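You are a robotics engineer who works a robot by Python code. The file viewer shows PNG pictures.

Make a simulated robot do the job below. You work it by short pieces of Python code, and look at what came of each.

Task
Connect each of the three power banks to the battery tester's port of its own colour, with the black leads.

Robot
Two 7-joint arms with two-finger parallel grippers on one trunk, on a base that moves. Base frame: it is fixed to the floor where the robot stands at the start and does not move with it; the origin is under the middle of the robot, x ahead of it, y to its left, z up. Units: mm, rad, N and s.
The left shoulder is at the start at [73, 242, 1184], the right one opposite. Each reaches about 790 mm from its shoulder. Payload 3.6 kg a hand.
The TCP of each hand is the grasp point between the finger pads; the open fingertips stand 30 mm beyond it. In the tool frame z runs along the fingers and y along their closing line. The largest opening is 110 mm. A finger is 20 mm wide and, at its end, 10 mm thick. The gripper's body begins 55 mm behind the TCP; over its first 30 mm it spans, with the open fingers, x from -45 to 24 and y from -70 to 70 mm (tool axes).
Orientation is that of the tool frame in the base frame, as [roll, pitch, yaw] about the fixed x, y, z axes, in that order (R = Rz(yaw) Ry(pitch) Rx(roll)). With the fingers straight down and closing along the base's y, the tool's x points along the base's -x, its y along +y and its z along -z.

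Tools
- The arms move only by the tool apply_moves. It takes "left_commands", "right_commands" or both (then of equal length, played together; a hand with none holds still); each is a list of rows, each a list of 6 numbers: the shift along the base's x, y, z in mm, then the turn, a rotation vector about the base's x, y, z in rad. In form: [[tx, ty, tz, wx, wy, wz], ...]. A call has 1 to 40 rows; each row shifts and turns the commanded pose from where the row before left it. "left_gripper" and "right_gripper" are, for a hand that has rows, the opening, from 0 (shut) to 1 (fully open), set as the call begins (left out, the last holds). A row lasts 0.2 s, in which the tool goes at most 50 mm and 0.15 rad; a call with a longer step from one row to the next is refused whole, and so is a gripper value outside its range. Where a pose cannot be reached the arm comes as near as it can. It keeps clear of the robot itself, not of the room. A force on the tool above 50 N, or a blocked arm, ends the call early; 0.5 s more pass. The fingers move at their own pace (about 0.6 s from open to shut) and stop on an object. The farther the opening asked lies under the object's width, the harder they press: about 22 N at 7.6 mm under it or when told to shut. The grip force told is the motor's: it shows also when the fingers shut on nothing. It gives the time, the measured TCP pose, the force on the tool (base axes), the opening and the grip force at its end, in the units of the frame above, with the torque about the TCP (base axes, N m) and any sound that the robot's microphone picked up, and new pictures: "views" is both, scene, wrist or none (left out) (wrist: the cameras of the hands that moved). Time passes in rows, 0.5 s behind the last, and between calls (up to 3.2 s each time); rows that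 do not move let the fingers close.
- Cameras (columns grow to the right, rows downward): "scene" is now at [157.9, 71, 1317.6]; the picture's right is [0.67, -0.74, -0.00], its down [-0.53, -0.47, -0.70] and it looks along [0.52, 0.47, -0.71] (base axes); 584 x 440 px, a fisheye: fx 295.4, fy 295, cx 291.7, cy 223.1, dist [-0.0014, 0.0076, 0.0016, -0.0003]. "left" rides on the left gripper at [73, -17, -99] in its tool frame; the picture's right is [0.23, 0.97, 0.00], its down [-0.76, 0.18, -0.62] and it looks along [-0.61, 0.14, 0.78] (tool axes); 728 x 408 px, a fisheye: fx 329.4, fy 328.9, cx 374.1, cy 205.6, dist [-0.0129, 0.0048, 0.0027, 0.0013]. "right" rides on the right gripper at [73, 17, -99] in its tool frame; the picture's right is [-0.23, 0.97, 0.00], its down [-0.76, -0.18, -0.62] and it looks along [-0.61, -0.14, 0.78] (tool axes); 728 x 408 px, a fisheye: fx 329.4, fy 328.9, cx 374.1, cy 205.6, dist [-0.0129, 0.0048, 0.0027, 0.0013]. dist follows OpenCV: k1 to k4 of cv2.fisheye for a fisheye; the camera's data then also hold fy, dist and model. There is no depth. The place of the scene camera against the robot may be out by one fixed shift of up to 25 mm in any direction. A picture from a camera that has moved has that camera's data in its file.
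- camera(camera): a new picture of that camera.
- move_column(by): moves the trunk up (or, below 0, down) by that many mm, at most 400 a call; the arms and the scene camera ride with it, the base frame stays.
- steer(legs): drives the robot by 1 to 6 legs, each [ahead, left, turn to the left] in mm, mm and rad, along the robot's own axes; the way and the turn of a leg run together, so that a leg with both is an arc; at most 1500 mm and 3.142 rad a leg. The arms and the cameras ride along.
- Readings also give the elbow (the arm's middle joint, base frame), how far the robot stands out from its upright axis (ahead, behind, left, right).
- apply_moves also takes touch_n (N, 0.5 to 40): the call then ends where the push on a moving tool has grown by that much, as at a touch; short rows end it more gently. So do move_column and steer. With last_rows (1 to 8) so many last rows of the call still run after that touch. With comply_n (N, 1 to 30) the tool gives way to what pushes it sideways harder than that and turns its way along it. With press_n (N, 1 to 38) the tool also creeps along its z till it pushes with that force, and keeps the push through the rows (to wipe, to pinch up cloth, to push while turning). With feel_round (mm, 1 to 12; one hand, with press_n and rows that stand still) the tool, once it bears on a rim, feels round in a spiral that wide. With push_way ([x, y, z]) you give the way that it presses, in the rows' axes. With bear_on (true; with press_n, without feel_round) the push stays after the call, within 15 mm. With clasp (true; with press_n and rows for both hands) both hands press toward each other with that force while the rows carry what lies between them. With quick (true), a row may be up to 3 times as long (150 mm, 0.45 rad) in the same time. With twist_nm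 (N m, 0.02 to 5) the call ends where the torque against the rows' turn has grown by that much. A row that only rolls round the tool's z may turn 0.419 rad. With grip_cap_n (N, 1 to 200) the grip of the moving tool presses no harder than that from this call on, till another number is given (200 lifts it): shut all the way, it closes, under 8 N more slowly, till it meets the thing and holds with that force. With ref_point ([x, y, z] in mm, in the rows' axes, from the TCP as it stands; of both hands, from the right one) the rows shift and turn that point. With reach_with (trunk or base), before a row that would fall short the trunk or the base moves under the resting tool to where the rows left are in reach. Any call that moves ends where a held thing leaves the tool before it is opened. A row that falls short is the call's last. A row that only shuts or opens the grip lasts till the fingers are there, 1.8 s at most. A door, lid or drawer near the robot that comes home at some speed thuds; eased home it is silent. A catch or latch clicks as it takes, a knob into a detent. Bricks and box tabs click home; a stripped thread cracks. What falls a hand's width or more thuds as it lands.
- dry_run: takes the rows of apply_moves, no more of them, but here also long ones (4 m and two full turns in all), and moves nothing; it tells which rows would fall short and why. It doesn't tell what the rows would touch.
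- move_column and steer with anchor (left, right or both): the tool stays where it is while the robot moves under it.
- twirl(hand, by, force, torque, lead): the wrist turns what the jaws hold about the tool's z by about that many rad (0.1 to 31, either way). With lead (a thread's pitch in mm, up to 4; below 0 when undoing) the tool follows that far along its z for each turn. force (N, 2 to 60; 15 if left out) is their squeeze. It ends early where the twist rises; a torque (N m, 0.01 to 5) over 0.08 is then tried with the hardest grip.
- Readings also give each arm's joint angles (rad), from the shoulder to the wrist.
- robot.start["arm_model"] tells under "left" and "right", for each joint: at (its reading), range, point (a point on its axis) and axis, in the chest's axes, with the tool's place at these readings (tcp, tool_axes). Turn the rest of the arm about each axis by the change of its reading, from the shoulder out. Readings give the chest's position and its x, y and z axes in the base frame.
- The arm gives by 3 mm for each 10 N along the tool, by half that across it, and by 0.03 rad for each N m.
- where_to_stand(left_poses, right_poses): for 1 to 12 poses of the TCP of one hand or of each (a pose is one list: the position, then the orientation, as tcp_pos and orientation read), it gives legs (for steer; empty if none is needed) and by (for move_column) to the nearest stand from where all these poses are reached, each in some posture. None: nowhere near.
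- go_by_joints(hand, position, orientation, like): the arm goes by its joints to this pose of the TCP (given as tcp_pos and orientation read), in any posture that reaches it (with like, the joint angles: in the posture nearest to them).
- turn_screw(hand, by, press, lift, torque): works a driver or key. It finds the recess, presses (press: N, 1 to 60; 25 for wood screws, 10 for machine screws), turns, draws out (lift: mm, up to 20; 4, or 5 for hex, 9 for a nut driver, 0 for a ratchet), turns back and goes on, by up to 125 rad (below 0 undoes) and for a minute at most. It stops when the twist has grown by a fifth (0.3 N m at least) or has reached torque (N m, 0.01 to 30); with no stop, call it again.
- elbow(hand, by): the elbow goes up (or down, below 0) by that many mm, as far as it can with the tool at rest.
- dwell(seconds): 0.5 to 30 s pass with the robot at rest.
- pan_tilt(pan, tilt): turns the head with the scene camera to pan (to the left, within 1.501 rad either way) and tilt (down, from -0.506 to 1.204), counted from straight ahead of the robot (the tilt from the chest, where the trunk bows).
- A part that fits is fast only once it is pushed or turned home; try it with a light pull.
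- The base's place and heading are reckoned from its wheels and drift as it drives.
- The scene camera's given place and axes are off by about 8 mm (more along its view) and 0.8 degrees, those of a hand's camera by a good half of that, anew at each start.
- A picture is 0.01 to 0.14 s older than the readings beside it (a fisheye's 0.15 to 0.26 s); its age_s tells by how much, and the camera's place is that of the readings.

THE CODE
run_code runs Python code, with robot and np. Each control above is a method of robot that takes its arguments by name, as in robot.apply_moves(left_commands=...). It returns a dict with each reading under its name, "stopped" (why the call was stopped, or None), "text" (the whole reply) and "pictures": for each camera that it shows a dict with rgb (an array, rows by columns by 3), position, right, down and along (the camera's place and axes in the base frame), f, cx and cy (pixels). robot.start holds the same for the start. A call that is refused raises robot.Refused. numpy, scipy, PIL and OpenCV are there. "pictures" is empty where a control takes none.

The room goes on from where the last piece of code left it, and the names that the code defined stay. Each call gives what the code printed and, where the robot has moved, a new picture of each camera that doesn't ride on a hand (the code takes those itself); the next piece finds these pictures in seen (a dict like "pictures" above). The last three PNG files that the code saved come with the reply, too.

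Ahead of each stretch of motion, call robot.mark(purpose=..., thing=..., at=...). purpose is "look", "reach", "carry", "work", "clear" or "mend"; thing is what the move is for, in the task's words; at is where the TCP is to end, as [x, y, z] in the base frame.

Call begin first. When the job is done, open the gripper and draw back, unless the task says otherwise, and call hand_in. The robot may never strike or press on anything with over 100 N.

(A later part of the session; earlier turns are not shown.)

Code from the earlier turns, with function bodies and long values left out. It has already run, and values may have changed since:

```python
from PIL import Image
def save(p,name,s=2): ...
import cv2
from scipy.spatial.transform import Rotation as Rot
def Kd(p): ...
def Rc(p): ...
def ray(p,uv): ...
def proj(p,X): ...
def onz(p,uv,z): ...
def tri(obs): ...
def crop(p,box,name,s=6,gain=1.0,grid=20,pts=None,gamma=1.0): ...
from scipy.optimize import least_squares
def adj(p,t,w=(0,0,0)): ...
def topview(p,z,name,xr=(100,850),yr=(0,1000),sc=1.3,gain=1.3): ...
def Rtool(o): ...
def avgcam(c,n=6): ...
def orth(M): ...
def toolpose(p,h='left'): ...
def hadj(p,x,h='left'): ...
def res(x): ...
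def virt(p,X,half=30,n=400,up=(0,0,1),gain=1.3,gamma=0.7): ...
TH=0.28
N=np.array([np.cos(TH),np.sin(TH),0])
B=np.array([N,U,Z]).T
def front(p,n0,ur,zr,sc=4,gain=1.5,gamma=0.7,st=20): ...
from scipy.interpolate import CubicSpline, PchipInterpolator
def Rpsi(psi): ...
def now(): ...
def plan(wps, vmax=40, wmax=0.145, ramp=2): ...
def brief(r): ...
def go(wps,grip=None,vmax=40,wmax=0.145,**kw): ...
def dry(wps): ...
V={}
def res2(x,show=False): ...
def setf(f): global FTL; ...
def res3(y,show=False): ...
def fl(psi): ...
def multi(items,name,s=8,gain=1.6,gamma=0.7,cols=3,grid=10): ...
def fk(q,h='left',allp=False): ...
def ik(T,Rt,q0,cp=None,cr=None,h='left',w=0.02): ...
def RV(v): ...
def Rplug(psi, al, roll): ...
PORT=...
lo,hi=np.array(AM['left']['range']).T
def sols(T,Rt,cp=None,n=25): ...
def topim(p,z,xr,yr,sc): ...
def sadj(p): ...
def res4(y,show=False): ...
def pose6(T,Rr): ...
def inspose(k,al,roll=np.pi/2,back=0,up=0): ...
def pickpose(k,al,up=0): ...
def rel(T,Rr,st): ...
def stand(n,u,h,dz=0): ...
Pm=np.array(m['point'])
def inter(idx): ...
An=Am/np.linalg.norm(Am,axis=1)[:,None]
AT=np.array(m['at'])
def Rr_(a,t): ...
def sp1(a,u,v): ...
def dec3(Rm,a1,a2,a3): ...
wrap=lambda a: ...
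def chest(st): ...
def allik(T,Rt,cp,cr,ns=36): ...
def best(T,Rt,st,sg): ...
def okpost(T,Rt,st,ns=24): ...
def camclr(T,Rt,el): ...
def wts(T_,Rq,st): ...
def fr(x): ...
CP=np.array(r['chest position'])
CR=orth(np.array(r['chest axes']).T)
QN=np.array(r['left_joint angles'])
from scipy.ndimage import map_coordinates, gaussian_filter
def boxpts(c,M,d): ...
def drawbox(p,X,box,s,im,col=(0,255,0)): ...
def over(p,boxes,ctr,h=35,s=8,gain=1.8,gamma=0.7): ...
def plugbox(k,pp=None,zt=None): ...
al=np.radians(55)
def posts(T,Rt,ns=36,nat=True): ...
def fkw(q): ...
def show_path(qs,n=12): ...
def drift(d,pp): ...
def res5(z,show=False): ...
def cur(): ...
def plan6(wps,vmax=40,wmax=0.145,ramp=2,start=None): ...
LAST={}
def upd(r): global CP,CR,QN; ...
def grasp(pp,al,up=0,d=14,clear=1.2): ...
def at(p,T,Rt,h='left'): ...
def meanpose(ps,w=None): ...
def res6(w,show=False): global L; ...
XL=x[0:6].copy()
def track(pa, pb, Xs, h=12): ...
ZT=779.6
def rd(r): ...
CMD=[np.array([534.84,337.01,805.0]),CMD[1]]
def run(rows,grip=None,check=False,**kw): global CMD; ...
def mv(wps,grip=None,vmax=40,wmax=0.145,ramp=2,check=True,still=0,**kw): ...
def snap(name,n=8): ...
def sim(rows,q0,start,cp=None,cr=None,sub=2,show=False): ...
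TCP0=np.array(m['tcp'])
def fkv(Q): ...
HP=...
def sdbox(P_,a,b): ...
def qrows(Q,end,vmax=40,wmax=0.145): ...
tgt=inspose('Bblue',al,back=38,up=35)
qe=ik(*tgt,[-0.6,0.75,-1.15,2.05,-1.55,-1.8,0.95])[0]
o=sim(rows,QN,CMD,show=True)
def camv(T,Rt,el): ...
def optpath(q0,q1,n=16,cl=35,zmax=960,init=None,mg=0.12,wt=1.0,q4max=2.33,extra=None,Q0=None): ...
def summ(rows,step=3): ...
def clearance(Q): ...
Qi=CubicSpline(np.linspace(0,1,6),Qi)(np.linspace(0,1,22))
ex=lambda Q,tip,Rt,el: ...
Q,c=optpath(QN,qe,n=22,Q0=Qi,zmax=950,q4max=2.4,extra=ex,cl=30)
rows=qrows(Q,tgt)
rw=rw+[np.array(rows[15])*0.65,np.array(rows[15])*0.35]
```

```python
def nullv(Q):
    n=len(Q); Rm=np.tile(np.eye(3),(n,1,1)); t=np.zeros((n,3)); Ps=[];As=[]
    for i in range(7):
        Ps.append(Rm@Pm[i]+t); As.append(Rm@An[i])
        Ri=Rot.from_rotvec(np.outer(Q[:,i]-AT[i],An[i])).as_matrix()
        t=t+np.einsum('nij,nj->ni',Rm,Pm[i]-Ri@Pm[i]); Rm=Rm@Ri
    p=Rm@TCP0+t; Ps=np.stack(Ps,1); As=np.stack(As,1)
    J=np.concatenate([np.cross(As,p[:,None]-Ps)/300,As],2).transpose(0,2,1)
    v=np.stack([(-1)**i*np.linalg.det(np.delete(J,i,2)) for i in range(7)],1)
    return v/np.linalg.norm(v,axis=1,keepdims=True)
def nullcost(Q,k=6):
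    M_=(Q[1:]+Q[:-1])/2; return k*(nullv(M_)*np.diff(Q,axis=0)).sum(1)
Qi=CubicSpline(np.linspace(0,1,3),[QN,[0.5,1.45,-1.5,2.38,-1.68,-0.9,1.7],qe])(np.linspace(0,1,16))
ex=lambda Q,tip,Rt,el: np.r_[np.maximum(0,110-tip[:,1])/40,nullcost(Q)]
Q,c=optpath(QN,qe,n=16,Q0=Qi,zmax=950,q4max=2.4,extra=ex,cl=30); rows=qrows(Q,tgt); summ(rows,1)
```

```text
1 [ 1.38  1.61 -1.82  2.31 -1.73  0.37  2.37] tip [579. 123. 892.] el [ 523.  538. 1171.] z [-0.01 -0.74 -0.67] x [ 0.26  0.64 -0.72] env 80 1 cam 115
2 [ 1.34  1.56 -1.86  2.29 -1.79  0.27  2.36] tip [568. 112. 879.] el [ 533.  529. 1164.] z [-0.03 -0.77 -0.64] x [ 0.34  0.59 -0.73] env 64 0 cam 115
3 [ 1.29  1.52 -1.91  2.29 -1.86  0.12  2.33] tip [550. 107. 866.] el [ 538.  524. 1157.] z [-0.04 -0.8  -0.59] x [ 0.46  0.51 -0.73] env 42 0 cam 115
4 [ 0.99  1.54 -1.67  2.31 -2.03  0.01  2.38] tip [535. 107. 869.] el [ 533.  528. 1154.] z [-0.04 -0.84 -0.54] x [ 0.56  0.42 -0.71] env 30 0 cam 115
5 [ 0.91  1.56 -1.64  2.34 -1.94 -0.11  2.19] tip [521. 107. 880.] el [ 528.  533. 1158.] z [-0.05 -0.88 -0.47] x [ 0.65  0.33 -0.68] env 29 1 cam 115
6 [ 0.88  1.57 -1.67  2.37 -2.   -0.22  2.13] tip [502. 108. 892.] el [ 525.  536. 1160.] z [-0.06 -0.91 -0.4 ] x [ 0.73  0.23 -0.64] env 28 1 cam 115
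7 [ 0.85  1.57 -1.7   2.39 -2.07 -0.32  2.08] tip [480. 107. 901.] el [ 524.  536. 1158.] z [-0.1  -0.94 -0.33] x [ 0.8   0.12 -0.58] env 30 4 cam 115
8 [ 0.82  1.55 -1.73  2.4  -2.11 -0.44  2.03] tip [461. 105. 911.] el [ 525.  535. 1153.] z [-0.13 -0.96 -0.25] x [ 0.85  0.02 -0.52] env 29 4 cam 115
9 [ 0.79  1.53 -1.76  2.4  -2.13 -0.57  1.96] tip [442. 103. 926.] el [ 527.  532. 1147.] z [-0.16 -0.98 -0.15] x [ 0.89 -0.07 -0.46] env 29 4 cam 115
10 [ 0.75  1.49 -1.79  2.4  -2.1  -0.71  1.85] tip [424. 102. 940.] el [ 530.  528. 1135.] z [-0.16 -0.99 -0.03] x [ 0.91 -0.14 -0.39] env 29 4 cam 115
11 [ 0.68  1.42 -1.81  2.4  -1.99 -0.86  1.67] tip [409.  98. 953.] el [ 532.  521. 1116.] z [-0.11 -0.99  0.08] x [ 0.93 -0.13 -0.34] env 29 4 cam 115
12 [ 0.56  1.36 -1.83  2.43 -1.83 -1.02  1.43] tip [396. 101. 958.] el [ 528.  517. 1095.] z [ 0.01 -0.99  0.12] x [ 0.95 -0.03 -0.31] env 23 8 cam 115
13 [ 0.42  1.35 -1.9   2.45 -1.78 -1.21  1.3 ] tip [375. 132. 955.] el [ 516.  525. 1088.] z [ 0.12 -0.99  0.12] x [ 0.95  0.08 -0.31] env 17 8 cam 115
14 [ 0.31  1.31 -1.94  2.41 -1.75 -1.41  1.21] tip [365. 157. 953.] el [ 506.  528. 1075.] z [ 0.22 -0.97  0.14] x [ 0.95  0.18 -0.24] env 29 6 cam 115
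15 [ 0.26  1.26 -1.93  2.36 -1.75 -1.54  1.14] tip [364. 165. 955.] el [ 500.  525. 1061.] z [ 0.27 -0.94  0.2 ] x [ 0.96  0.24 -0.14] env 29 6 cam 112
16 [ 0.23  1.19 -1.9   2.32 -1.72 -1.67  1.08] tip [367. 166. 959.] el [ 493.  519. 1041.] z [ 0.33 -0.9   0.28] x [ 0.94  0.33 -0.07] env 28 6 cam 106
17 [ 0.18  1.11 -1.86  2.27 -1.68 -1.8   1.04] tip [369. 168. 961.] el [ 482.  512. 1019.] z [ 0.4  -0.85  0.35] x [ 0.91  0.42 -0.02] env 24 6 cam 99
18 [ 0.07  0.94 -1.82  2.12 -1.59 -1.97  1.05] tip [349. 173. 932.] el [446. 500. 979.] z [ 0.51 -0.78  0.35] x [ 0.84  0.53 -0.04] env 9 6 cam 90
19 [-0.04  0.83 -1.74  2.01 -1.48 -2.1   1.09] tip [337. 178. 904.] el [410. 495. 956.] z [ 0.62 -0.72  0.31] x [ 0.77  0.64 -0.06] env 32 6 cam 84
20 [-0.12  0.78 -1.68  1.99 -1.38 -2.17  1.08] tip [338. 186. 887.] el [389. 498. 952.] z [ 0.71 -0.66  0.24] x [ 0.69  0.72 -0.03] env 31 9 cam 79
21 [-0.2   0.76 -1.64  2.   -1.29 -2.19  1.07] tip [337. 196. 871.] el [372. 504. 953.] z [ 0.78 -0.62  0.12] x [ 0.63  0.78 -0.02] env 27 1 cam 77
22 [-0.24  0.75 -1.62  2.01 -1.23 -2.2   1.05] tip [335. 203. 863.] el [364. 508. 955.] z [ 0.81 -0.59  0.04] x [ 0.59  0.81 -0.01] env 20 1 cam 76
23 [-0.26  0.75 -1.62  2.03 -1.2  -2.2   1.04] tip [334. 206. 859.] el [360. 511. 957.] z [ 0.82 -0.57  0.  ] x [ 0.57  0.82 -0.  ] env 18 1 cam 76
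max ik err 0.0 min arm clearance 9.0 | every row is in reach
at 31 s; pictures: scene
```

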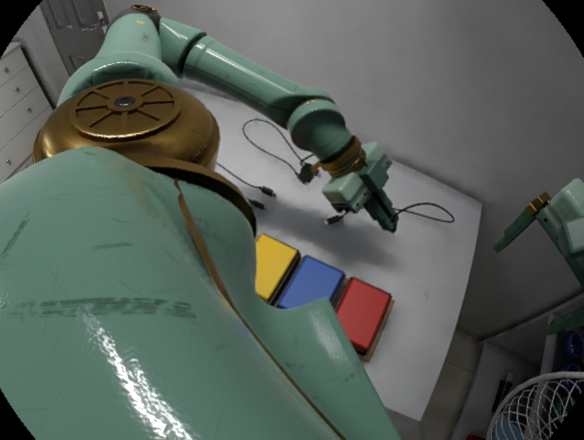

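```python
def wp(tip,zv,xv):
    zv=B@np.array(zv,float); zv/=np.linalg.norm(zv); xv=B@np.array(xv,float); xv-=zv*(zv@xv); xv/=np.linalg.norm(xv)
    return B@np.array(tip,float)-30*zv,np.array([xv,np.cross(zv,xv),zv]).T
off=CMD[0]-fkw(QN)[0]
def wq(q): T_,Rq,_=fkw(q); return T_+off,Rq
dq=np.array([-0.04,-0.04,-0.04,0.0,-0.15,-0.42,-0.2])
W_=[wq(QN+dq),wq(QN+1.8*dq),wp((440,125,925),(0.18,-0.98,-0.07),(0.9,0.15,-0.3)),wp((362,180,895),(0.55,-0.83,0),(0.83,0.55,-0.03)),tgt]
rows=plan6(W_,start=tuple(CMD)); summ(rows,1)
```

```text
1 [ 1.39  1.63 -1.8   2.32 -1.72  0.39  2.35] tip [586. 127. 902.] el [ 517.  543. 1174.] z [ 0.01 -0.75 -0.67] x [ 0.26  0.64 -0.72] env 90 1 cam 115
2 [ 1.39  1.63 -1.81  2.32 -1.74  0.33  2.32] tip [589. 120. 906.] el [ 519.  542. 1173.] z [ 0.03 -0.77 -0.63] x [ 0.34  0.6  -0.72] env 95 1 cam 115
3 [ 1.38  1.62 -1.82  2.32 -1.78  0.23  2.28] tip [593. 111. 913.] el [ 520.  540. 1172.] z [ 0.05 -0.81 -0.58] x [ 0.46  0.54 -0.71] env 95 4 cam 115
4 [ 1.37  1.61 -1.83  2.32 -1.81  0.13  2.23] tip [594. 101. 922.] el [ 522.  539. 1171.] z [ 0.07 -0.85 -0.52] x [ 0.56  0.47 -0.68] env 93 4 cam 115
5 [ 1.38  1.6  -1.85  2.32 -1.9   0.03  2.23] tip [594.  93. 931.] el [ 524.  537. 1169.] z [ 0.08 -0.88 -0.46] x [ 0.66  0.39 -0.64] env 91 4 cam 115
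6 [ 1.38  1.59 -1.87  2.31 -1.92 -0.08  2.18] tip [591.  85. 941.] el [ 526.  535. 1168.] z [ 0.08 -0.92 -0.39] x [ 0.75  0.31 -0.58] env 91 4 cam 115
7 [ 1.36  1.58 -1.87  2.31 -2.04 -0.17  2.22] tip [587.  78. 953.] el [ 528.  533. 1166.] z [ 0.06 -0.95 -0.32] x [ 0.83  0.23 -0.51] env 92 4 cam 115
8 [ 1.36  1.57 -1.88  2.3  -2.08 -0.27  2.18] tip [581.  71. 965.] el [ 530.  531. 1165.] z [ 0.04 -0.97 -0.25] x [ 0.89  0.15 -0.43] env 94 4 cam 115
9 [ 1.31  1.57 -1.92  2.35 -1.81 -0.4   1.82] tip [564.  73. 969.] el [ 528.  533. 1163.] z [ 0.07 -0.98 -0.18] x [ 0.93  0.13 -0.35] env 81 4 cam 115
10 [ 1.23  1.57 -2.01  2.41 -1.65 -0.56  1.59] tip [530.  87. 958.] el [ 525.  536. 1160.] z [ 0.1  -0.99 -0.14] x [ 0.93  0.14 -0.34] env 57 4 cam 115
11 [ 1.13  1.55 -2.1   2.45 -1.59 -0.74  1.47] tip [496. 100. 946.] el [ 526.  534. 1153.] z [ 0.12 -0.99 -0.11] x [ 0.93  0.15 -0.33] env 42 4 cam 115
12 [ 1.03  1.49 -2.19  2.46 -1.56 -0.94  1.37] tip [463. 114. 933.] el [ 531.  527. 1139.] z [ 0.15 -0.99 -0.08] x [ 0.93  0.17 -0.32] env 26 4 cam 115
13 [ 0.9   1.4  -2.27  2.45 -1.5  -1.18  1.26] tip [430. 130. 922.] el [ 537.  516. 1115.] z [ 0.2  -0.98 -0.07] x [ 0.93  0.21 -0.3 ] env 12 4 cam 115
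14 [ 0.71  1.26 -2.3   2.42 -1.4  -1.48  1.11] tip [403. 148. 913.] el [ 535.  501. 1076.] z [ 0.31 -0.95 -0.05] x [ 0.93  0.31 -0.22] env 5 4 cam 114
15 [ 0.54  1.14 -2.27  2.37 -1.31 -1.74  1.01] tip [384. 162. 906.] el [ 520.  491. 1037.] z [ 0.42 -0.91 -0.03] x [ 0.9   0.42 -0.13] env 12 6 cam 103
16 [ 0.37  1.02 -2.2   2.3  -1.24 -1.97  0.96] tip [367. 176. 898.] el [ 495.  486. 1002.] z [ 0.52 -0.85 -0.01] x [ 0.85  0.52 -0.05] env 0 6 cam 89
17 [ 0.2   0.91 -2.09  2.2  -1.16 -2.16  0.97] tip [351. 188. 886.] el [459. 484. 972.] z [ 0.63 -0.78  0.01] x [ 0.78  0.63 -0.  ] env 23 6 cam 76
18 [ 0.04  0.82 -1.96  2.11 -1.08 -2.31  1.04] tip [340. 199. 873.] el [421. 486. 953.] z [ 0.73 -0.68  0.01] x [0.68 0.73 0.01] env 26 1 cam 68
19 [-0.05  0.76 -1.86  2.05 -1.02 -2.38  1.1 ] tip [336. 204. 864.] el [395. 488. 945.] z [ 0.79 -0.61  0.01] x [0.61 0.79 0.  ] env 20 1 cam 66
20 [-0.1   0.74 -1.81  2.03 -1.   -2.41  1.13] tip [334. 206. 859.] el [383. 488. 942.] z [ 0.82 -0.57 -0.  ] x [0.57 0.82 0.  ] env 18 1 cam 65
max ik err 0.0 min arm clearance 0.0 | every row is in reach
at 31 s; pictures: scene
```

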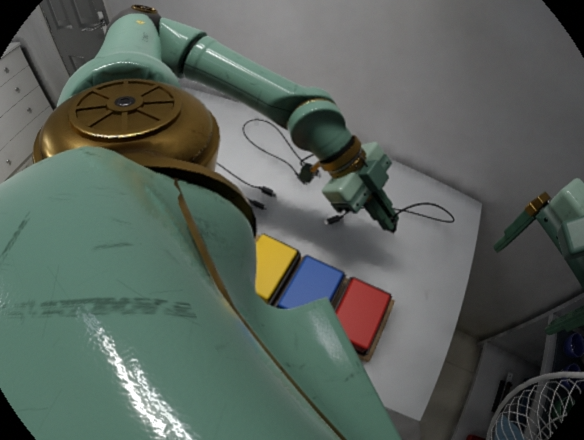

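```python
mid=wp((335,160,915),(0.55,-0.83,0),(0.83,0.55,0))
W_=[wq(QN+dq),wq(QN+1.5*dq),wp((470,85,948),(0.08,-0.99,-0.05),(0.95,0.1,-0.25)),wp((375,120,935),(0.3,-0.95,0),(0.95,0.3,-0.03)),mid]
rows=plan6(W_,start=tuple(CMD)); summ(rows,1)
o=sim(rows,QN,CMD); show_path([o[-1][0],ik(*inspose('Bblue',al,back=32,up=20),qe)[0]],6)
```

```text
1 [ 1.39  1.63 -1.8   2.32 -1.72  0.39  2.36] tip [586. 127. 902.] el [ 517.  543. 1174.] z [ 0.01 -0.75 -0.67] x [ 0.26  0.65 -0.72] env 90 1 cam 115
2 [ 1.39  1.63 -1.81  2.32 -1.75  0.33  2.33] tip [589. 121. 906.] el [ 518.  542. 1174.] z [ 0.03 -0.77 -0.64] x [ 0.34  0.61 -0.72] env 95 1 cam 115
3 [ 1.38  1.62 -1.82  2.32 -1.78  0.24  2.29] tip [592. 111. 913.] el [ 520.  541. 1172.] z [ 0.05 -0.81 -0.59] x [ 0.45  0.54 -0.71] env 95 4 cam 115
4 [ 1.37  1.61 -1.83  2.32 -1.82  0.14  2.24] tip [594. 102. 921.] el [ 522.  539. 1171.] z [ 0.07 -0.85 -0.53] x [ 0.55  0.48 -0.68] env 93 4 cam 115
5 [ 1.37  1.6  -1.85  2.32 -1.88  0.04  2.23] tip [594.  94. 930.] el [ 524.  537. 1169.] z [ 0.08 -0.88 -0.47] x [ 0.65  0.4  -0.64] env 91 4 cam 115
6 [ 1.45  1.59 -1.94  2.32 -1.89 -0.05  2.16] tip [592.  86. 940.] el [ 525.  536. 1168.] z [ 0.09 -0.91 -0.4 ] x [ 0.74  0.33 -0.59] env 91 4 cam 115
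7 [ 1.44  1.59 -1.94  2.32 -1.97 -0.14  2.16] tip [588.  80. 953.] el [ 526.  535. 1167.] z [ 0.08 -0.94 -0.33] x [ 0.81  0.25 -0.52] env 93 4 cam 115
8 [ 1.42  1.57 -1.98  2.32 -1.85 -0.27  1.96] tip [578.  74. 957.] el [ 530.  531. 1164.] z [ 0.07 -0.96 -0.26] x [ 0.88  0.18 -0.45] env 84 4 cam 115
9 [ 1.34  1.54 -2.05  2.36 -1.72 -0.48  1.72] tip [544.  74. 955.] el [ 534.  528. 1158.] z [ 0.06 -0.98 -0.17] x [ 0.92  0.12 -0.37] env 61 4 cam 115
10 [ 1.26  1.5  -2.11  2.4  -1.64 -0.66  1.53] tip [507.  77. 952.] el [ 539.  522. 1148.] z [ 0.06 -0.99 -0.09] x [ 0.95  0.08 -0.31] env 46 4 cam 115
11 [ 1.15  1.45 -2.18  2.45 -1.56 -0.84  1.33] tip [471.  85. 948.] el [ 543.  515. 1136.] z [ 0.08 -1.   -0.05] x [ 0.96  0.09 -0.26] env 36 4 cam 115
12 [ 1.02  1.37 -2.24  2.5  -1.45 -1.05  1.1 ] tip [437.  96. 944.] el [ 547.  506. 1116.] z [ 0.14 -0.99 -0.04] x [ 0.97  0.15 -0.19] env 30 4 cam 115
13 [ 0.85  1.25 -2.29  2.51 -1.37 -1.31  0.89] tip [404. 108. 940.] el [ 547.  491. 1080.] z [ 0.22 -0.97 -0.02] x [ 0.97  0.23 -0.11] env 24 4 cam 114
14 [ 0.65  1.1  -2.29  2.47 -1.33 -1.57  0.75] tip [371. 122. 934.] el [ 533.  475. 1033.] z [ 0.31 -0.95  0.  ] x [ 0.95  0.31 -0.02] env 31 4 cam 104
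15 [ 0.43  0.98 -2.23  2.4  -1.29 -1.82  0.71] tip [348. 141. 925.] el [501. 470. 992.] z [ 0.43 -0.9   0.01] x [0.9  0.43 0.01] env 40 6 cam 89
16 [ 0.31  0.92 -2.18  2.35 -1.26 -1.95  0.74] tip [339. 154. 918.] el [477. 473. 975.] z [ 0.51 -0.86  0.  ] x [0.86 0.51 0.  ] env 41 6 cam 81
17 [ 0.25  0.89 -2.15  2.32 -1.24 -2.01  0.76] tip [335. 160. 915.] el [466. 475. 968.] z [ 0.55 -0.83 -0.  ] x [0.83 0.55 0.  ] env 43 6 cam 78
max ik err 0.0 min arm clearance 24.0 | left hand would fall short: row 15, 16, 17 (row 15: the arm would meet the robot's body; short by 7.0 mm and 0.035 rad; the last pose is in reach with the trunk moved by 50.0 mm; with reach_with the robot looks for a place from which the rows are in reach)
0.0 tip [335. 160. 915.] cam [326. 324. 896.] wr [213. 343. 915.] el [466. 475. 968.] plug [ 0.93 -0.37 -0.  ]
0.2 tip [331. 156. 908.] cam [310. 318. 880.] wr [197. 330. 901.] el [434. 486. 959.] plug [ 0.95 -0.3  -0.  ]
0.4 tip [331. 157. 897.] cam [297. 316. 865.] wr [183. 320. 887.] el [400. 499. 956.] plug [ 0.97 -0.22 -0.01]
0.6 tip [333. 165. 882.] cam [286. 320. 850.] wr [173. 315. 873.] el [365. 513. 960.] plug [ 0.99 -0.15 -0.01]
0.8 tip [336. 180. 864.] cam [278. 333. 837.] wr [165. 319. 858.] el [331. 528. 971.] plug [ 1.   -0.07 -0.01]
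1.0 tip [340. 206. 844.] cam [271. 355. 825.] wr [160. 332. 844.] el [298. 541. 988.] plug [ 1. -0. -0.]
at 31 s; pictures: scene
```

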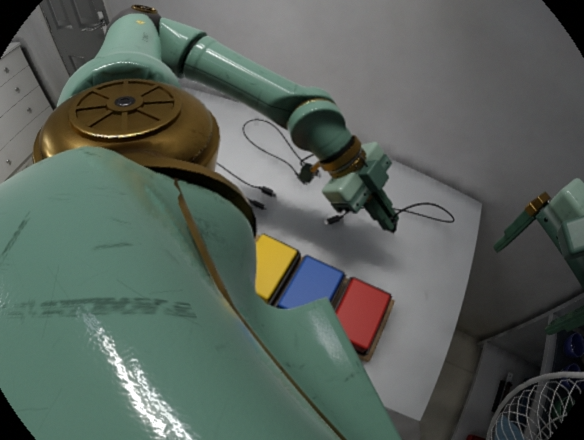

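```python
mid=wp((335,205,900),(0.6,-0.8,0),(0.8,0.6,0))
W_=[wq(QN+dq),wq(QN+1.5*dq),wp((490,115,950),(0.08,-0.99,-0.05),(0.95,0.1,-0.25)),wp((385,180,938),(0.3,-0.95,0),(0.95,0.3,-0.03)),mid]
rows=plan6(W_,start=tuple(CMD)); summ(rows,1)
o=sim(rows,QN,CMD); show_path([o[-1][0],ik(*inspose('Bblue',al,back=32,up=20),qe)[0]],6)
```

```text
1 [ 1.39  1.63 -1.8   2.32 -1.72  0.39  2.36] tip [586. 127. 902.] el [ 517.  543. 1174.] z [ 0.01 -0.75 -0.67] x [ 0.26  0.64 -0.72] env 90 1 cam 115
2 [ 1.39  1.63 -1.81  2.32 -1.75  0.33  2.33] tip [589. 120. 906.] el [ 518.  542. 1173.] z [ 0.03 -0.77 -0.63] x [ 0.34  0.6  -0.72] env 95 1 cam 115
3 [ 1.38  1.62 -1.82  2.32 -1.79  0.23  2.28] tip [592. 110. 914.] el [ 520.  541. 1172.] z [ 0.06 -0.81 -0.58] x [ 0.46  0.54 -0.71] env 95 4 cam 115
4 [ 1.37  1.61 -1.83  2.32 -1.83  0.12  2.24] tip [594. 101. 922.] el [ 522.  539. 1171.] z [ 0.07 -0.85 -0.52] x [ 0.57  0.46 -0.68] env 93 4 cam 115
5 [ 1.39  1.6  -1.87  2.32 -1.93  0.02  2.26] tip [594.  92. 931.] el [ 524.  537. 1169.] z [ 0.08 -0.89 -0.45] x [ 0.67  0.39 -0.63] env 91 4 cam 115
6 [ 1.45  1.59 -1.95  2.32 -1.85 -0.07  2.1 ] tip [590.  83. 944.] el [ 526.  535. 1167.] z [ 0.08 -0.92 -0.38] x [ 0.76  0.31 -0.57] env 92 4 cam 115
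7 [ 1.44  1.58 -1.95  2.32 -1.91 -0.17  2.07] tip [585.  76. 955.] el [ 528.  533. 1166.] z [ 0.07 -0.95 -0.31] x [ 0.84  0.23 -0.5 ] env 92 4 cam 115
8 [ 1.4   1.58 -2.    2.32 -1.9  -0.35  1.97] tip [571.  80. 957.] el [ 526.  535. 1164.] z [ 0.07 -0.97 -0.22] x [ 0.89  0.16 -0.42] env 78 4 cam 115
9 [ 1.32  1.59 -2.09  2.35 -1.86 -0.57  1.82] tip [537.  94. 955.] el [ 522.  539. 1162.] z [ 0.06 -0.99 -0.13] x [ 0.94  0.1  -0.34] env 54 4 cam 115
10 [ 1.24  1.58 -2.18  2.39 -1.82 -0.76  1.65] tip [501. 110. 951.] el [ 519.  540. 1159.] z [ 0.07 -1.   -0.06] x [ 0.96  0.08 -0.27] env 41 4 cam 115
11 [ 1.14  1.58 -2.28  2.45 -1.74 -0.93  1.43] tip [468. 128. 948.] el [ 517.  542. 1156.] z [ 0.12 -0.99 -0.04] x [ 0.97  0.13 -0.21] env 34 4 cam 115
12 [ 1.03  1.53 -2.39  2.48 -1.67 -1.13  1.24] tip [436. 149. 945.] el [ 519.  539. 1147.] z [ 0.18 -0.98 -0.03] x [ 0.97  0.19 -0.15] env 30 4 cam 115
13 [ 0.89  1.42 -2.49  2.47 -1.6  -1.41  1.07] tip [404. 170. 941.] el [ 529.  525. 1120.] z [ 0.25 -0.97 -0.01] x [ 0.96  0.25 -0.08] env 24 4 cam 114
14 [ 0.66  1.22 -2.48  2.41 -1.46 -1.76  0.93] tip [371. 186. 933.] el [ 529.  500. 1062.] z [ 0.35 -0.94  0.01] x [ 0.94  0.35 -0.  ] env 26 6 cam 99
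15 [ 0.41  1.04 -2.36  2.32 -1.31 -2.04  0.91] tip [349. 197. 917.] el [ 500.  488. 1008.] z [ 0.48 -0.88  0.01] x [0.88 0.48 0.01] env 15 6 cam 81
16 [ 0.27  0.96 -2.26  2.26 -1.22 -2.17  0.95] tip [339. 203. 906.] el [475. 487. 985.] z [ 0.56 -0.83  0.  ] x [0.83 0.56 0.  ] env 27 6 cam 73
17 [ 0.21  0.92 -2.21  2.22 -1.19 -2.22  0.97] tip [335. 205. 900.] el [462. 487. 976.] z [ 0.6 -0.8 -0. ] x [0.8 0.6 0. ] env 36 6 cam 70
max ik err 0.0 min arm clearance 15.0 | every row is in reach
0.0 tip [335. 205. 900.] cam [316. 368. 881.] wr [203. 381. 900.] el [462. 487. 976.] plug [ 0.95 -0.31 -0.  ]
0.2 tip [328. 193. 894.] cam [300. 353. 867.] wr [187. 361. 888.] el [431. 496. 966.] plug [ 0.97 -0.26 -0.01]
0.4 tip [326. 185. 887.] cam [287. 343. 855.] wr [174. 344. 878.] el [398. 506. 962.] plug [ 0.98 -0.2  -0.02]
0.6 tip [328. 183. 876.] cam [278. 338. 844.] wr [165. 331. 867.] el [365. 517. 964.] plug [ 0.99 -0.13 -0.02]
0.8 tip [333. 190. 862.] cam [273. 342. 834.] wr [161. 327. 856.] el [331. 529. 973.] plug [ 1.   -0.06 -0.01]
1.0 tip [340. 206. 844.] cam [271. 355. 825.] wr [160. 332. 844.] el [298. 541. 988.] plug [ 1. -0. -0.]
at 31 s; pictures: scene
```

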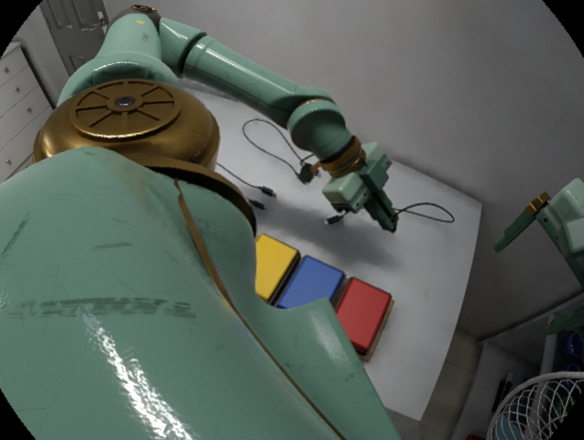

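```python
W_[-1]=wp((332,205,906),(0.6,-0.8,0),(0.8,0.6,0)); W_[-2]=wp((382,180,941),(0.3,-0.95,0),(0.95,0.3,0))
r=mv(W_); q=snap('c2'); save(V['c2'],'left.png')
```

```text
{'stopped': None, 'time': 35.5, 'left_tcp_pos': [239.0, 306.2, 905.3], 'left_orientation': [1.569, -0.002, 0.927], 'left_contact_force': [-0.1, -0.3, -0.4], 'left_moment': [0.03, 0.0, 0.03], 'left_width': 8.0, 'left_gripper_force': 22.0, 'left_joint angles': [0.016, 0.983, -1.988, 2.238, -1.353, -2.046, 0.897], 'left_elbow': [281.9, 616.6, 991.3]}
{"left joints allow a turn about the tool's z of": [0.349, -1.571]}
rows 18 CMD nuz [314. 229. 906.] meas-cmd [-0.17 -1.81 -0.05] [ 0.31 -0.77 -0.7 ] mrad [-0.28 -2.83  4.81]
at 35 s; pictures: scene, left.png
```

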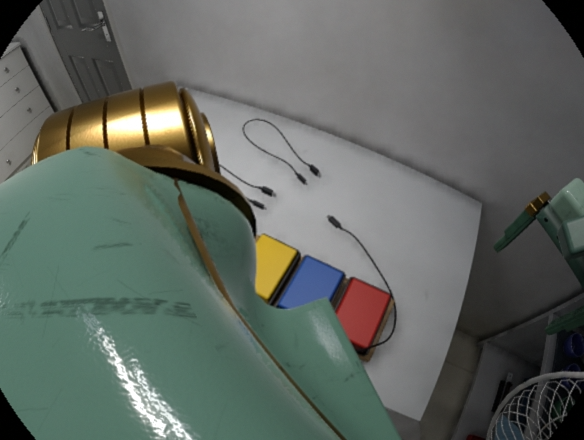

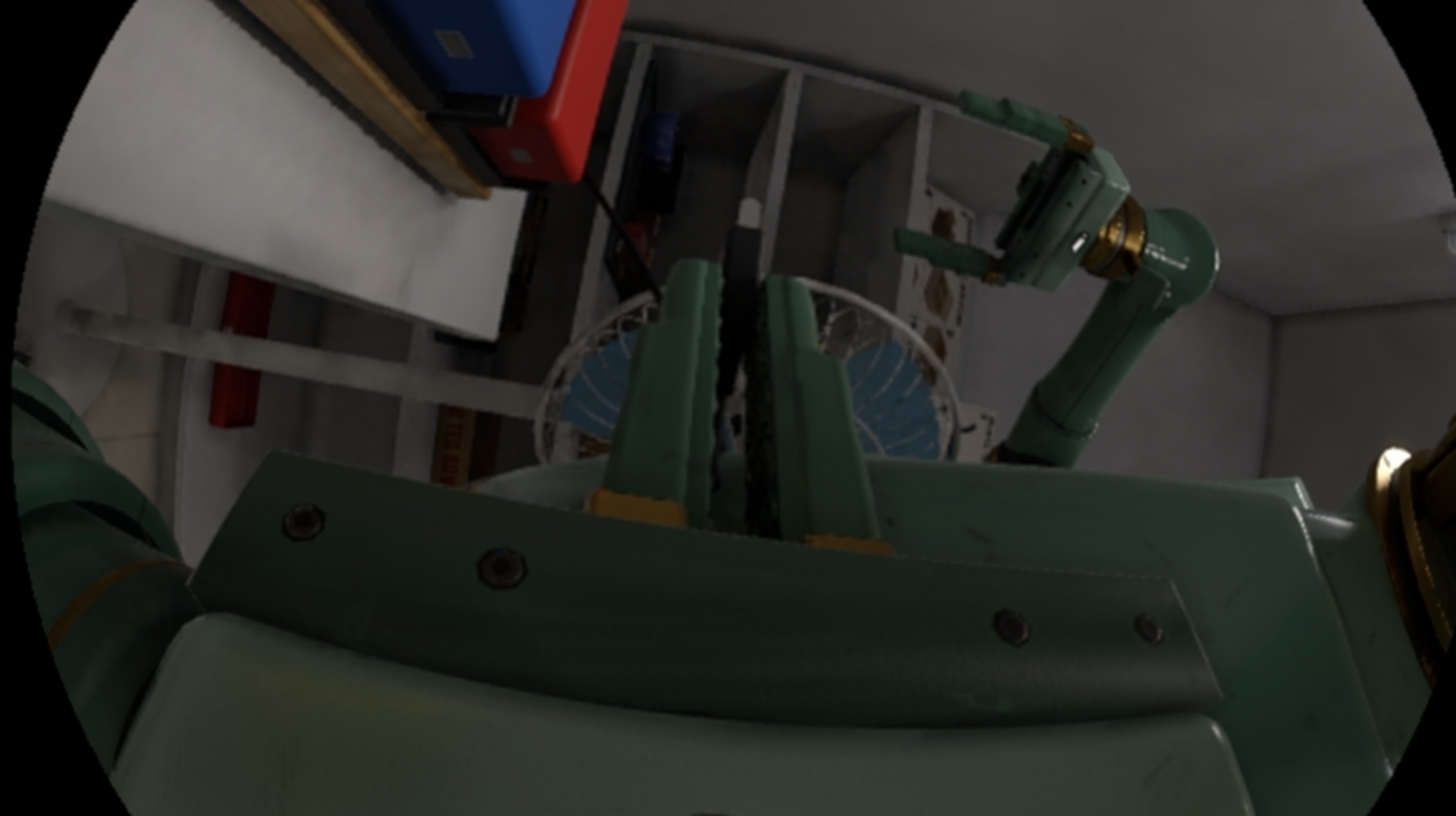

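```python
def onn(p,uv,n0):
    o,d=ray(p,uv); return (o+d*(n0-o@N)/(d@N))@B
print(onn(q,(227,22.5),386),onn(q,(260.5,78),387))
tgt=inspose('Bblue',al,back=32,up=0)
rows=plan6([tgt],start=tuple(CMD),vmax=25); summ(rows,1)
```

```text
[386.   204.77 825.72] [387.   114.58 826.37]
1 [ 0.    0.96 -1.96  2.22 -1.33 -2.06  0.91] tip [333. 205. 899.] el [436. 513. 987.] z [ 0.62 -0.78 -0.  ] x [0.78 0.62 0.  ] env 43 6 cam 79
2 [-0.03  0.92 -1.91  2.16 -1.27 -2.11  0.96] tip [334. 205. 886.] el [425. 510. 977.] z [ 0.66 -0.75 -0.  ] x [0.75 0.66 0.  ] env 40 1 cam 78
3 [-0.09  0.85 -1.82  2.08 -1.2  -2.17  1.02] tip [336. 205. 865.] el [406. 506. 965.] z [ 0.72 -0.7  -0.  ] x [0.7  0.72 0.  ] env 21 1 cam 77
4 [-0.14  0.79 -1.73  1.99 -1.14 -2.22  1.09] tip [338. 206. 845.] el [386. 501. 954.] z [ 0.77 -0.64 -0.  ] x [0.64 0.77 0.  ] env 7 1 cam 77
5 [-0.17  0.74 -1.68  1.94 -1.1  -2.25  1.14] tip [339. 206. 831.] el [373. 498. 948.] z [ 0.8  -0.59 -0.  ] x [0.59 0.8  0.  ] env 6 1 cam 78
6 [-0.19  0.72 -1.65  1.91 -1.08 -2.26  1.16] tip [340. 206. 824.] el [366. 496. 944.] z [ 0.82 -0.57 -0.  ] x [0.57 0.82 0.  ] env 5 1 cam 79
max ik err 0.0 min arm clearance 24.0 | every row is in reach
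at 35 s; pictures: scene
```

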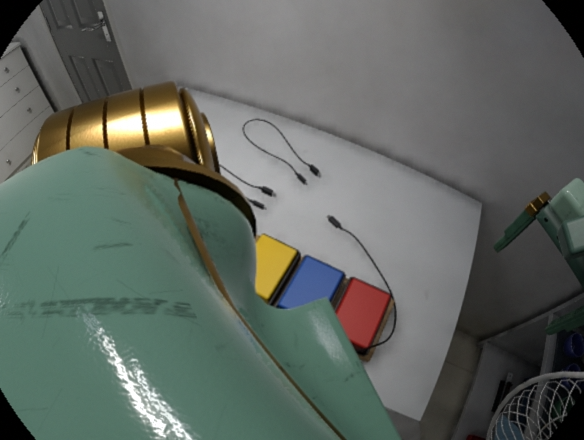

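```python
PORT['Bblue']=(386,205,825.5); tgt=inspose('Bblue',al,back=32,up=0)
r=mv([tgt],vmax=25); q=snap('p1',12); save(V['p1'],'left.png')
crop(q,(320,20,430,140),'a.png',9,2.5,10,gamma=0.7)
crop(V['c2'],(195,0,305,100),'b.png',9,2.5,10,gamma=0.7)
```

```text
{'stopped': None, 'time': 37.1, 'left_tcp_pos': [242.2, 300.5, 826.4], 'left_orientation': [1.571, 0.001, 1.24], 'left_contact_force': [-0.1, -0.9, -0.2], 'left_moment': [0.01, 0.0, 0.04], 'left_width': 8.0, 'left_gripper_force': 21.9, 'left_joint angles': [-0.182, 0.724, -1.655, 1.916, -1.082, -2.267, 1.155], 'left_elbow': [215.3, 577.2, 946.2]}
{"left joints allow a turn about the tool's z of": [2.094, -1.92]}
rows 6 CMD nuz [315.43 222.21 825.5 ] meas-cmd [ 0.69 -0.26  1.8 ] [ 0.39 -0.34  0.9 ] mrad [-0.49 -0.44 -0.44]
at 37 s; pictures: scene, left.png, a.png, b.png
```

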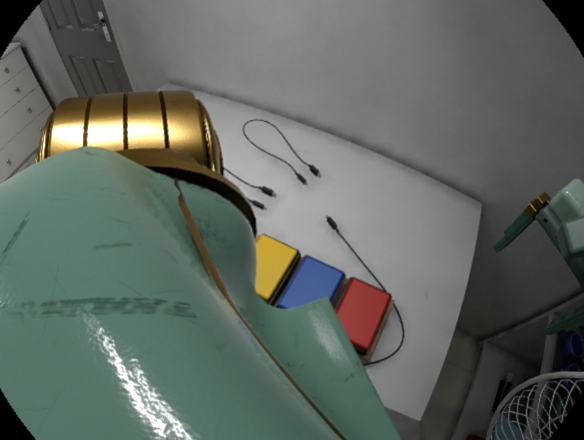

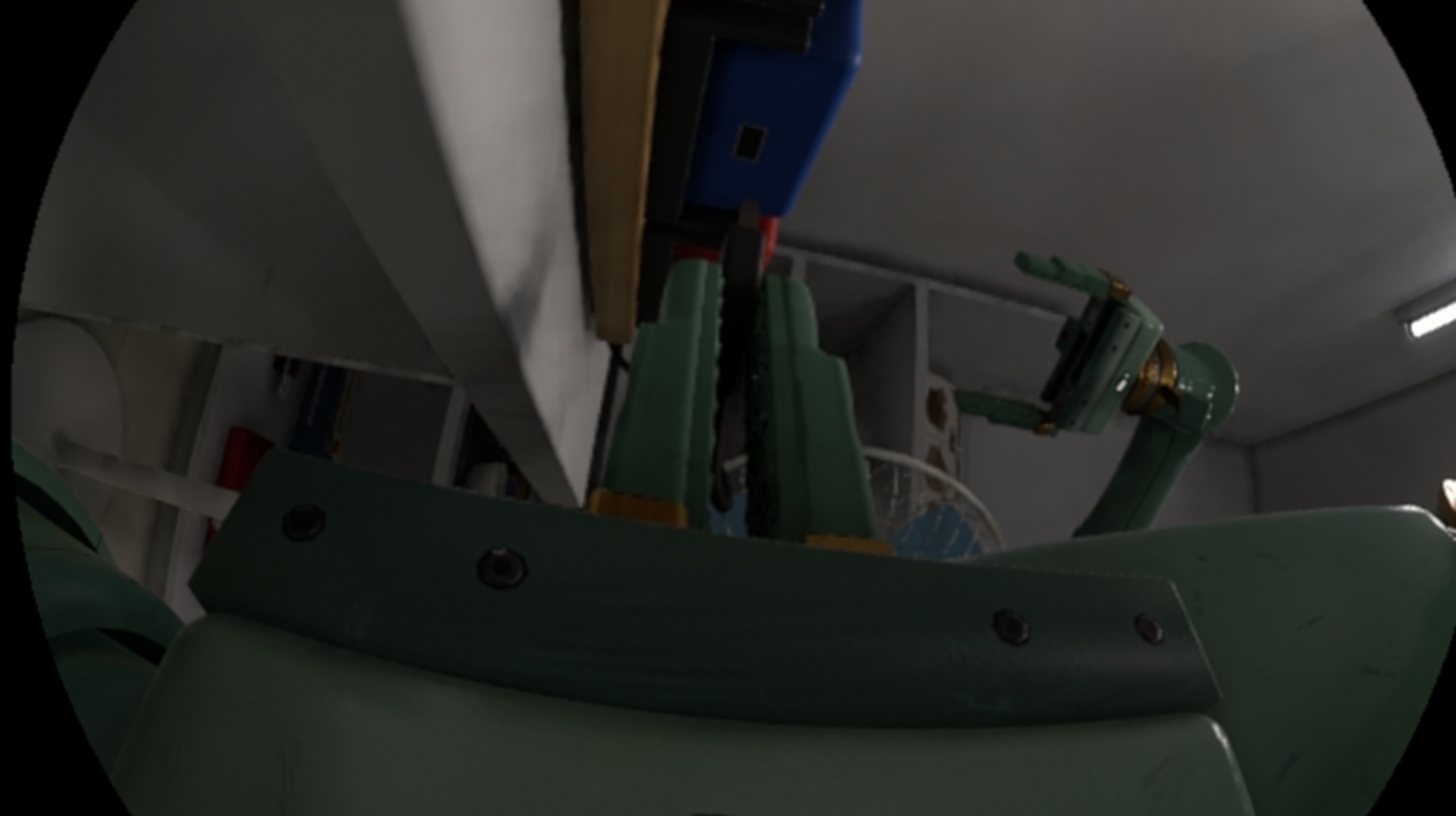

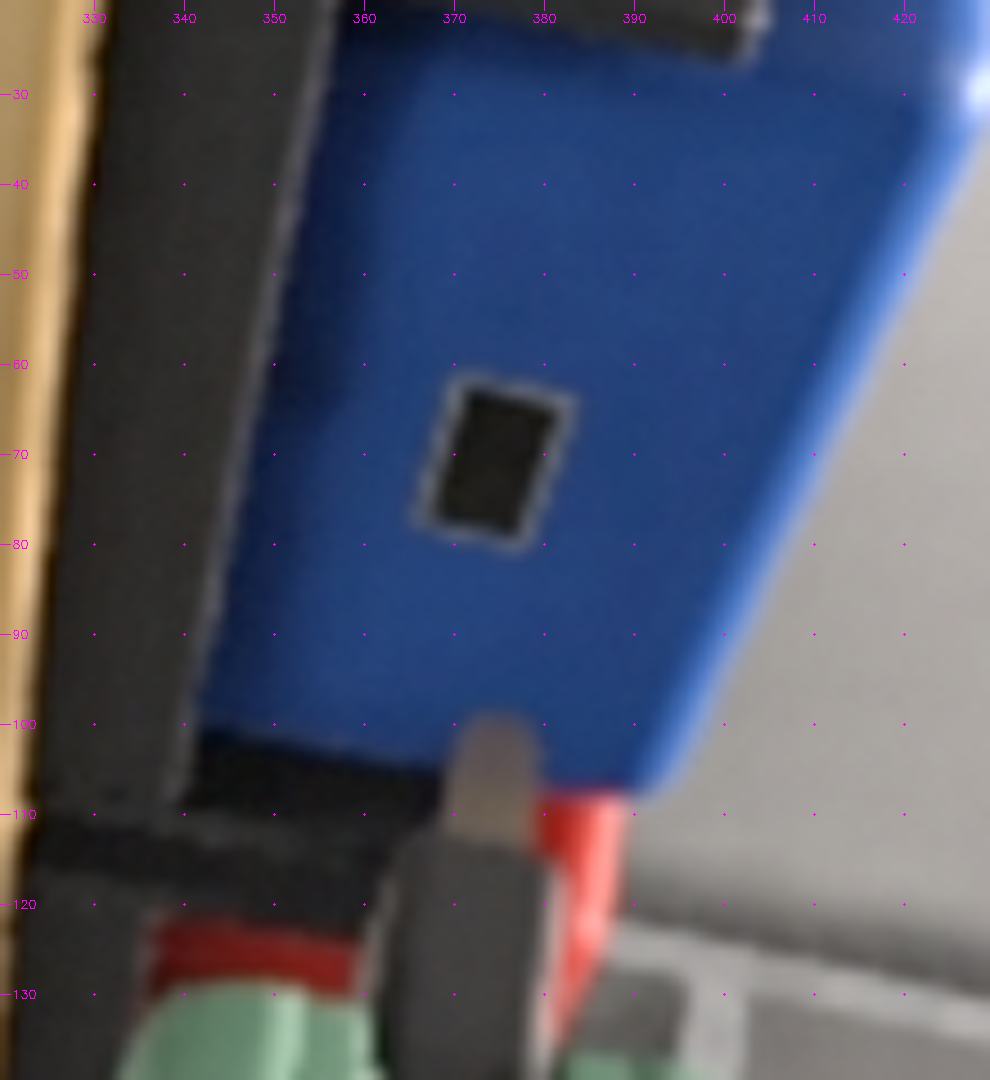

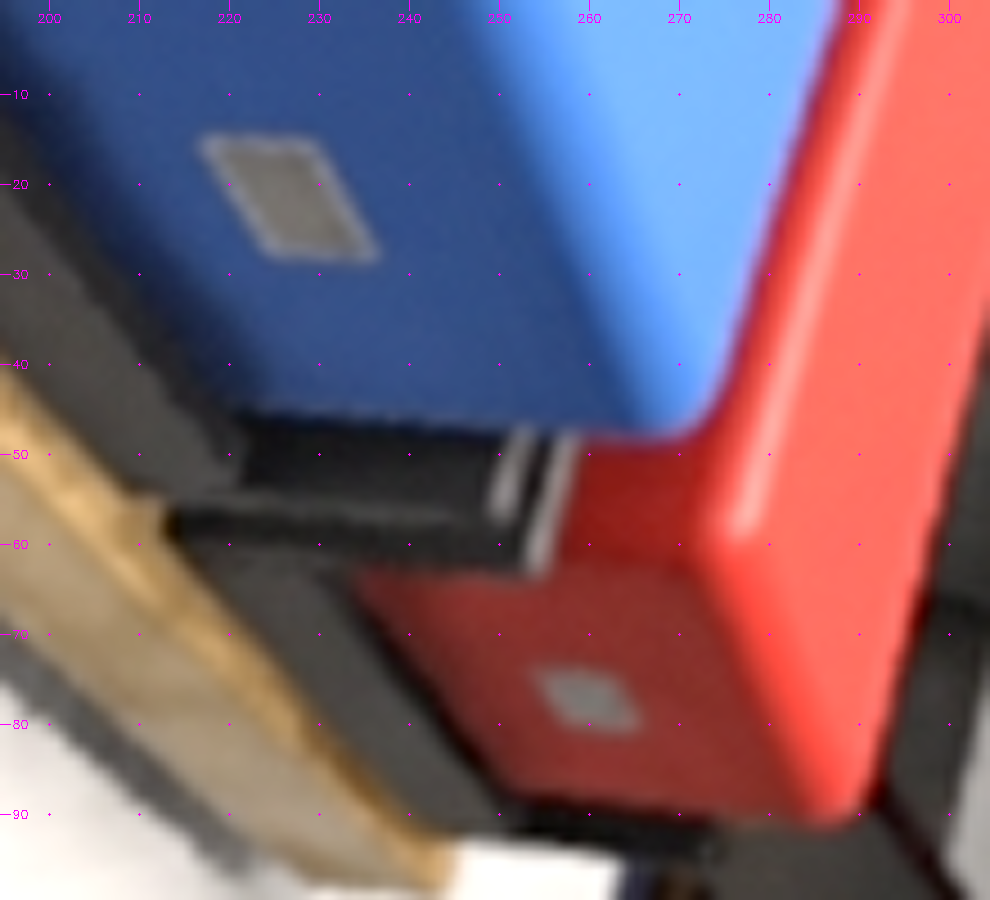

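```python
c2=hadj(V['c2'],XL); p1=hadj(V['p1'],XL)
X,e=tri([(c2,(226.9,21.7)),(p1,(374.2,71.0))]); print(X@B,e)
for uv in [(369.7,60.7),(384,63.3),(378,81),(365.3,78)]: print(onn(p1,uv,(X@B)[0]))
def toolray(uv):
    p=hadj(at(V['p1'],np.zeros(3),np.eye(3)),XL); return ray(p,uv)
def plugframe(al): 
    f=np.array([np.cos(al),0,np.sin(al)]); u=np.array([np.sin(al),0,-np.cos(al)]); return f,u
def onplug(uv,h,al):
    # point seen at uv, at height h (along the plug's 'up') over the fingertip centre -> (ahead, tool y)
    f,u=plugframe(al); o,d=toolray(uv); o=o-[0,0,30]; X=o+d*(h-o@u)/(d@u); return np.array([X@f,X[1]])
print('body front',onplug((373,112.3),5.5,al),'rear',onplug((366.7,166),5.5,al),'tip',onplug((374.5,98.3),3.3,al))
def edge(p,a,b,n=30,w=6,pol=0,ch=None):
    g=np.asarray(p['rgb']).astype(float); g=g.mean(2) if ch is None else g@np.array(ch); g=gaussian_filter(g,0.6)
    Xs=np.linspace(B@np.array(a,float),B@np.array(b,float),n); uv=proj(p,Xs); tg=np.gradient(uv,axis=0); nr=np.c_[tg[:,1],-tg[:,0]]; nr/=np.linalg.norm(nr,axis=1)[:,None]
    out=[]; s=np.arange(-w,w+.01,0.1)
    for u_,n_ in zip(uv,nr):
        if not(w<u_[0]<g.shape[1]-w and w<u_[1]<g.shape[0]-w): continue
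        pr=map_coordinates(g,[u_[1]+s*n_[1],u_[0]+s*n_[0]],order=3); d=np.gradient(pr); d=np.abs(d) if pol==0 else pol*d
        out.append(u_+s[d.argmax()]*n_)
    return np.array(out)
def linefit(p,E,z):
    Q_=np.array([onz(p,u,z) for u in E])@B
    s=least_squares(lambda c:c[0]+c[1]*(Q_[:,1]-300)-Q_[:,0],[Q_[:,0].mean(),0],loss='soft_l1',f_scale=0.3); return round(s.x[0],1),round(TH-s.x[1],4),round(np.median(np.abs(s.fun)),2),len(E)
h3=hadj(V['h3'],XL); h2=hadj(V['h2'],XL); g1=hadj(V['g1'],XL)
print(onz(h3,(160,196),ZT)@B,onz(h3,(550,48),ZT)@B)
for nm,p_ in [('h3',h3),('h2',h2),('g1',g1)]:
    E=edge(p_,(497,65,ZT),(497,500,ZT),60,6,0,(1,0,-1)); print(nm,linefit(p_,E,ZT))
print(onz(c2,(30,102),ZT)@B,onz(c2,(245,168),ZT)@B)
E=edge(c2,(321,-70,ZT),(321,290,ZT),40,7); print('table edge',linefit(c2,E,ZT))
```

```text
[388.09 203.25 824.24] [0.9, 0.9]
[388.09 211.77 820.08]
[388.09 212.14 827.28]
[388.09 196.8  827.38]
[388.09 197.1  820.38]
body front [18.4  -0.35] rear [-8.64  0.3 ] tip [27.92 -0.38]
[502.75  61.76 779.6 ] [494.89 554.29 779.6 ]
h3 (np.float64(497.4), np.float64(0.3104), np.float64(1.56), 60)
h2 (np.float64(496.5), np.float64(0.3116), np.float64(2.39), 60)
g1 (np.float64(501.4), np.float64(0.2828), np.float64(0.2), 40)
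[325.91 268.01 779.6 ] [323.79 -76.48 779.6 ]
table edge (np.float64(324.1), np.float64(0.2769), np.float64(1.04), 38)
at 37 s; pictures: none, as the robot has not moved
```

```python
def topn(p,z,nr,ur,sc=3,gain=1.8,gamma=0.7,st=20):
    ns=np.arange(nr[1],nr[0],-1/sc); us=np.arange(ur[1],ur[0],-1/sc); Uu,Nn=np.meshgrid(us,ns)
    uv=proj(p,np.c_[Nn.ravel(),Uu.ravel(),np.full(Nn.size,z)]@B.T).reshape(*Nn.shape,2).astype('float32')
    a=(255*np.clip(np.asarray(p['rgb'])*gain/255,0,1)**gamma).astype('float32')
    im=np.clip(cv2.remap(a,uv[...,0],uv[...,1],cv2.INTER_CUBIC),0,255).astype('uint8')
    for n_ in range((int(nr[0])//st+1)*st,int(nr[1]),st):
        cv2.putText(im,str(n_),(2,int((nr[1]-n_)*sc)+4),0,0.4,(255,0,255),1)
        for u in range((int(ur[0])//st+1)*st,int(ur[1]),st): cv2.circle(im,(int((ur[1]-u)*sc),int((nr[1]-n_)*sc)),1,(255,0,255),-1)
    for u in range((int(ur[0])//st+1)*st,int(ur[1]),st): cv2.putText(im,str(u),(int((ur[1]-u)*sc)-12,12),0,0.4,(255,0,255),1)
    return im
L0=hadj(V['L0'],XL)
Image.fromarray(np.vstack([topn(p_,ZT,(465,525),(40,580),3) for p_ in (h3,h2,g1)]+[topn(L0,862,(370,510),(40,580),3,1.1),topn(c2,ZT,(310,400),(40,580),3)])).save('a.png')
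for nm,p_ in [('h3',h3),('h2',h2),('g1',g1)]:
    for pol in (1,-1):
        E=edge(p_,(503,70,ZT),(497,520,ZT),80,4,pol,(1,0,-1)); print(nm,pol,linefit(p_,E,ZT))
```

```text
h3 1 (np.float64(500.3), np.float64(0.292), np.float64(0.3), 80)
h3 -1 (np.float64(504.4), np.float64(0.2877), np.float64(0.14), 80)
h2 1 (np.float64(500.4), np.float64(0.2891), np.float64(0.14), 80)
h2 -1 (np.float64(504.3), np.float64(0.2872), np.float64(0.37), 80)
g1 1 (np.float64(501.3), np.float64(0.2912), np.float64(0.05), 65)
g1 -1 (np.float64(496.7), np.float64(0.2946), np.float64(0.5), 65)
at 37 s; pictures: a.png
```

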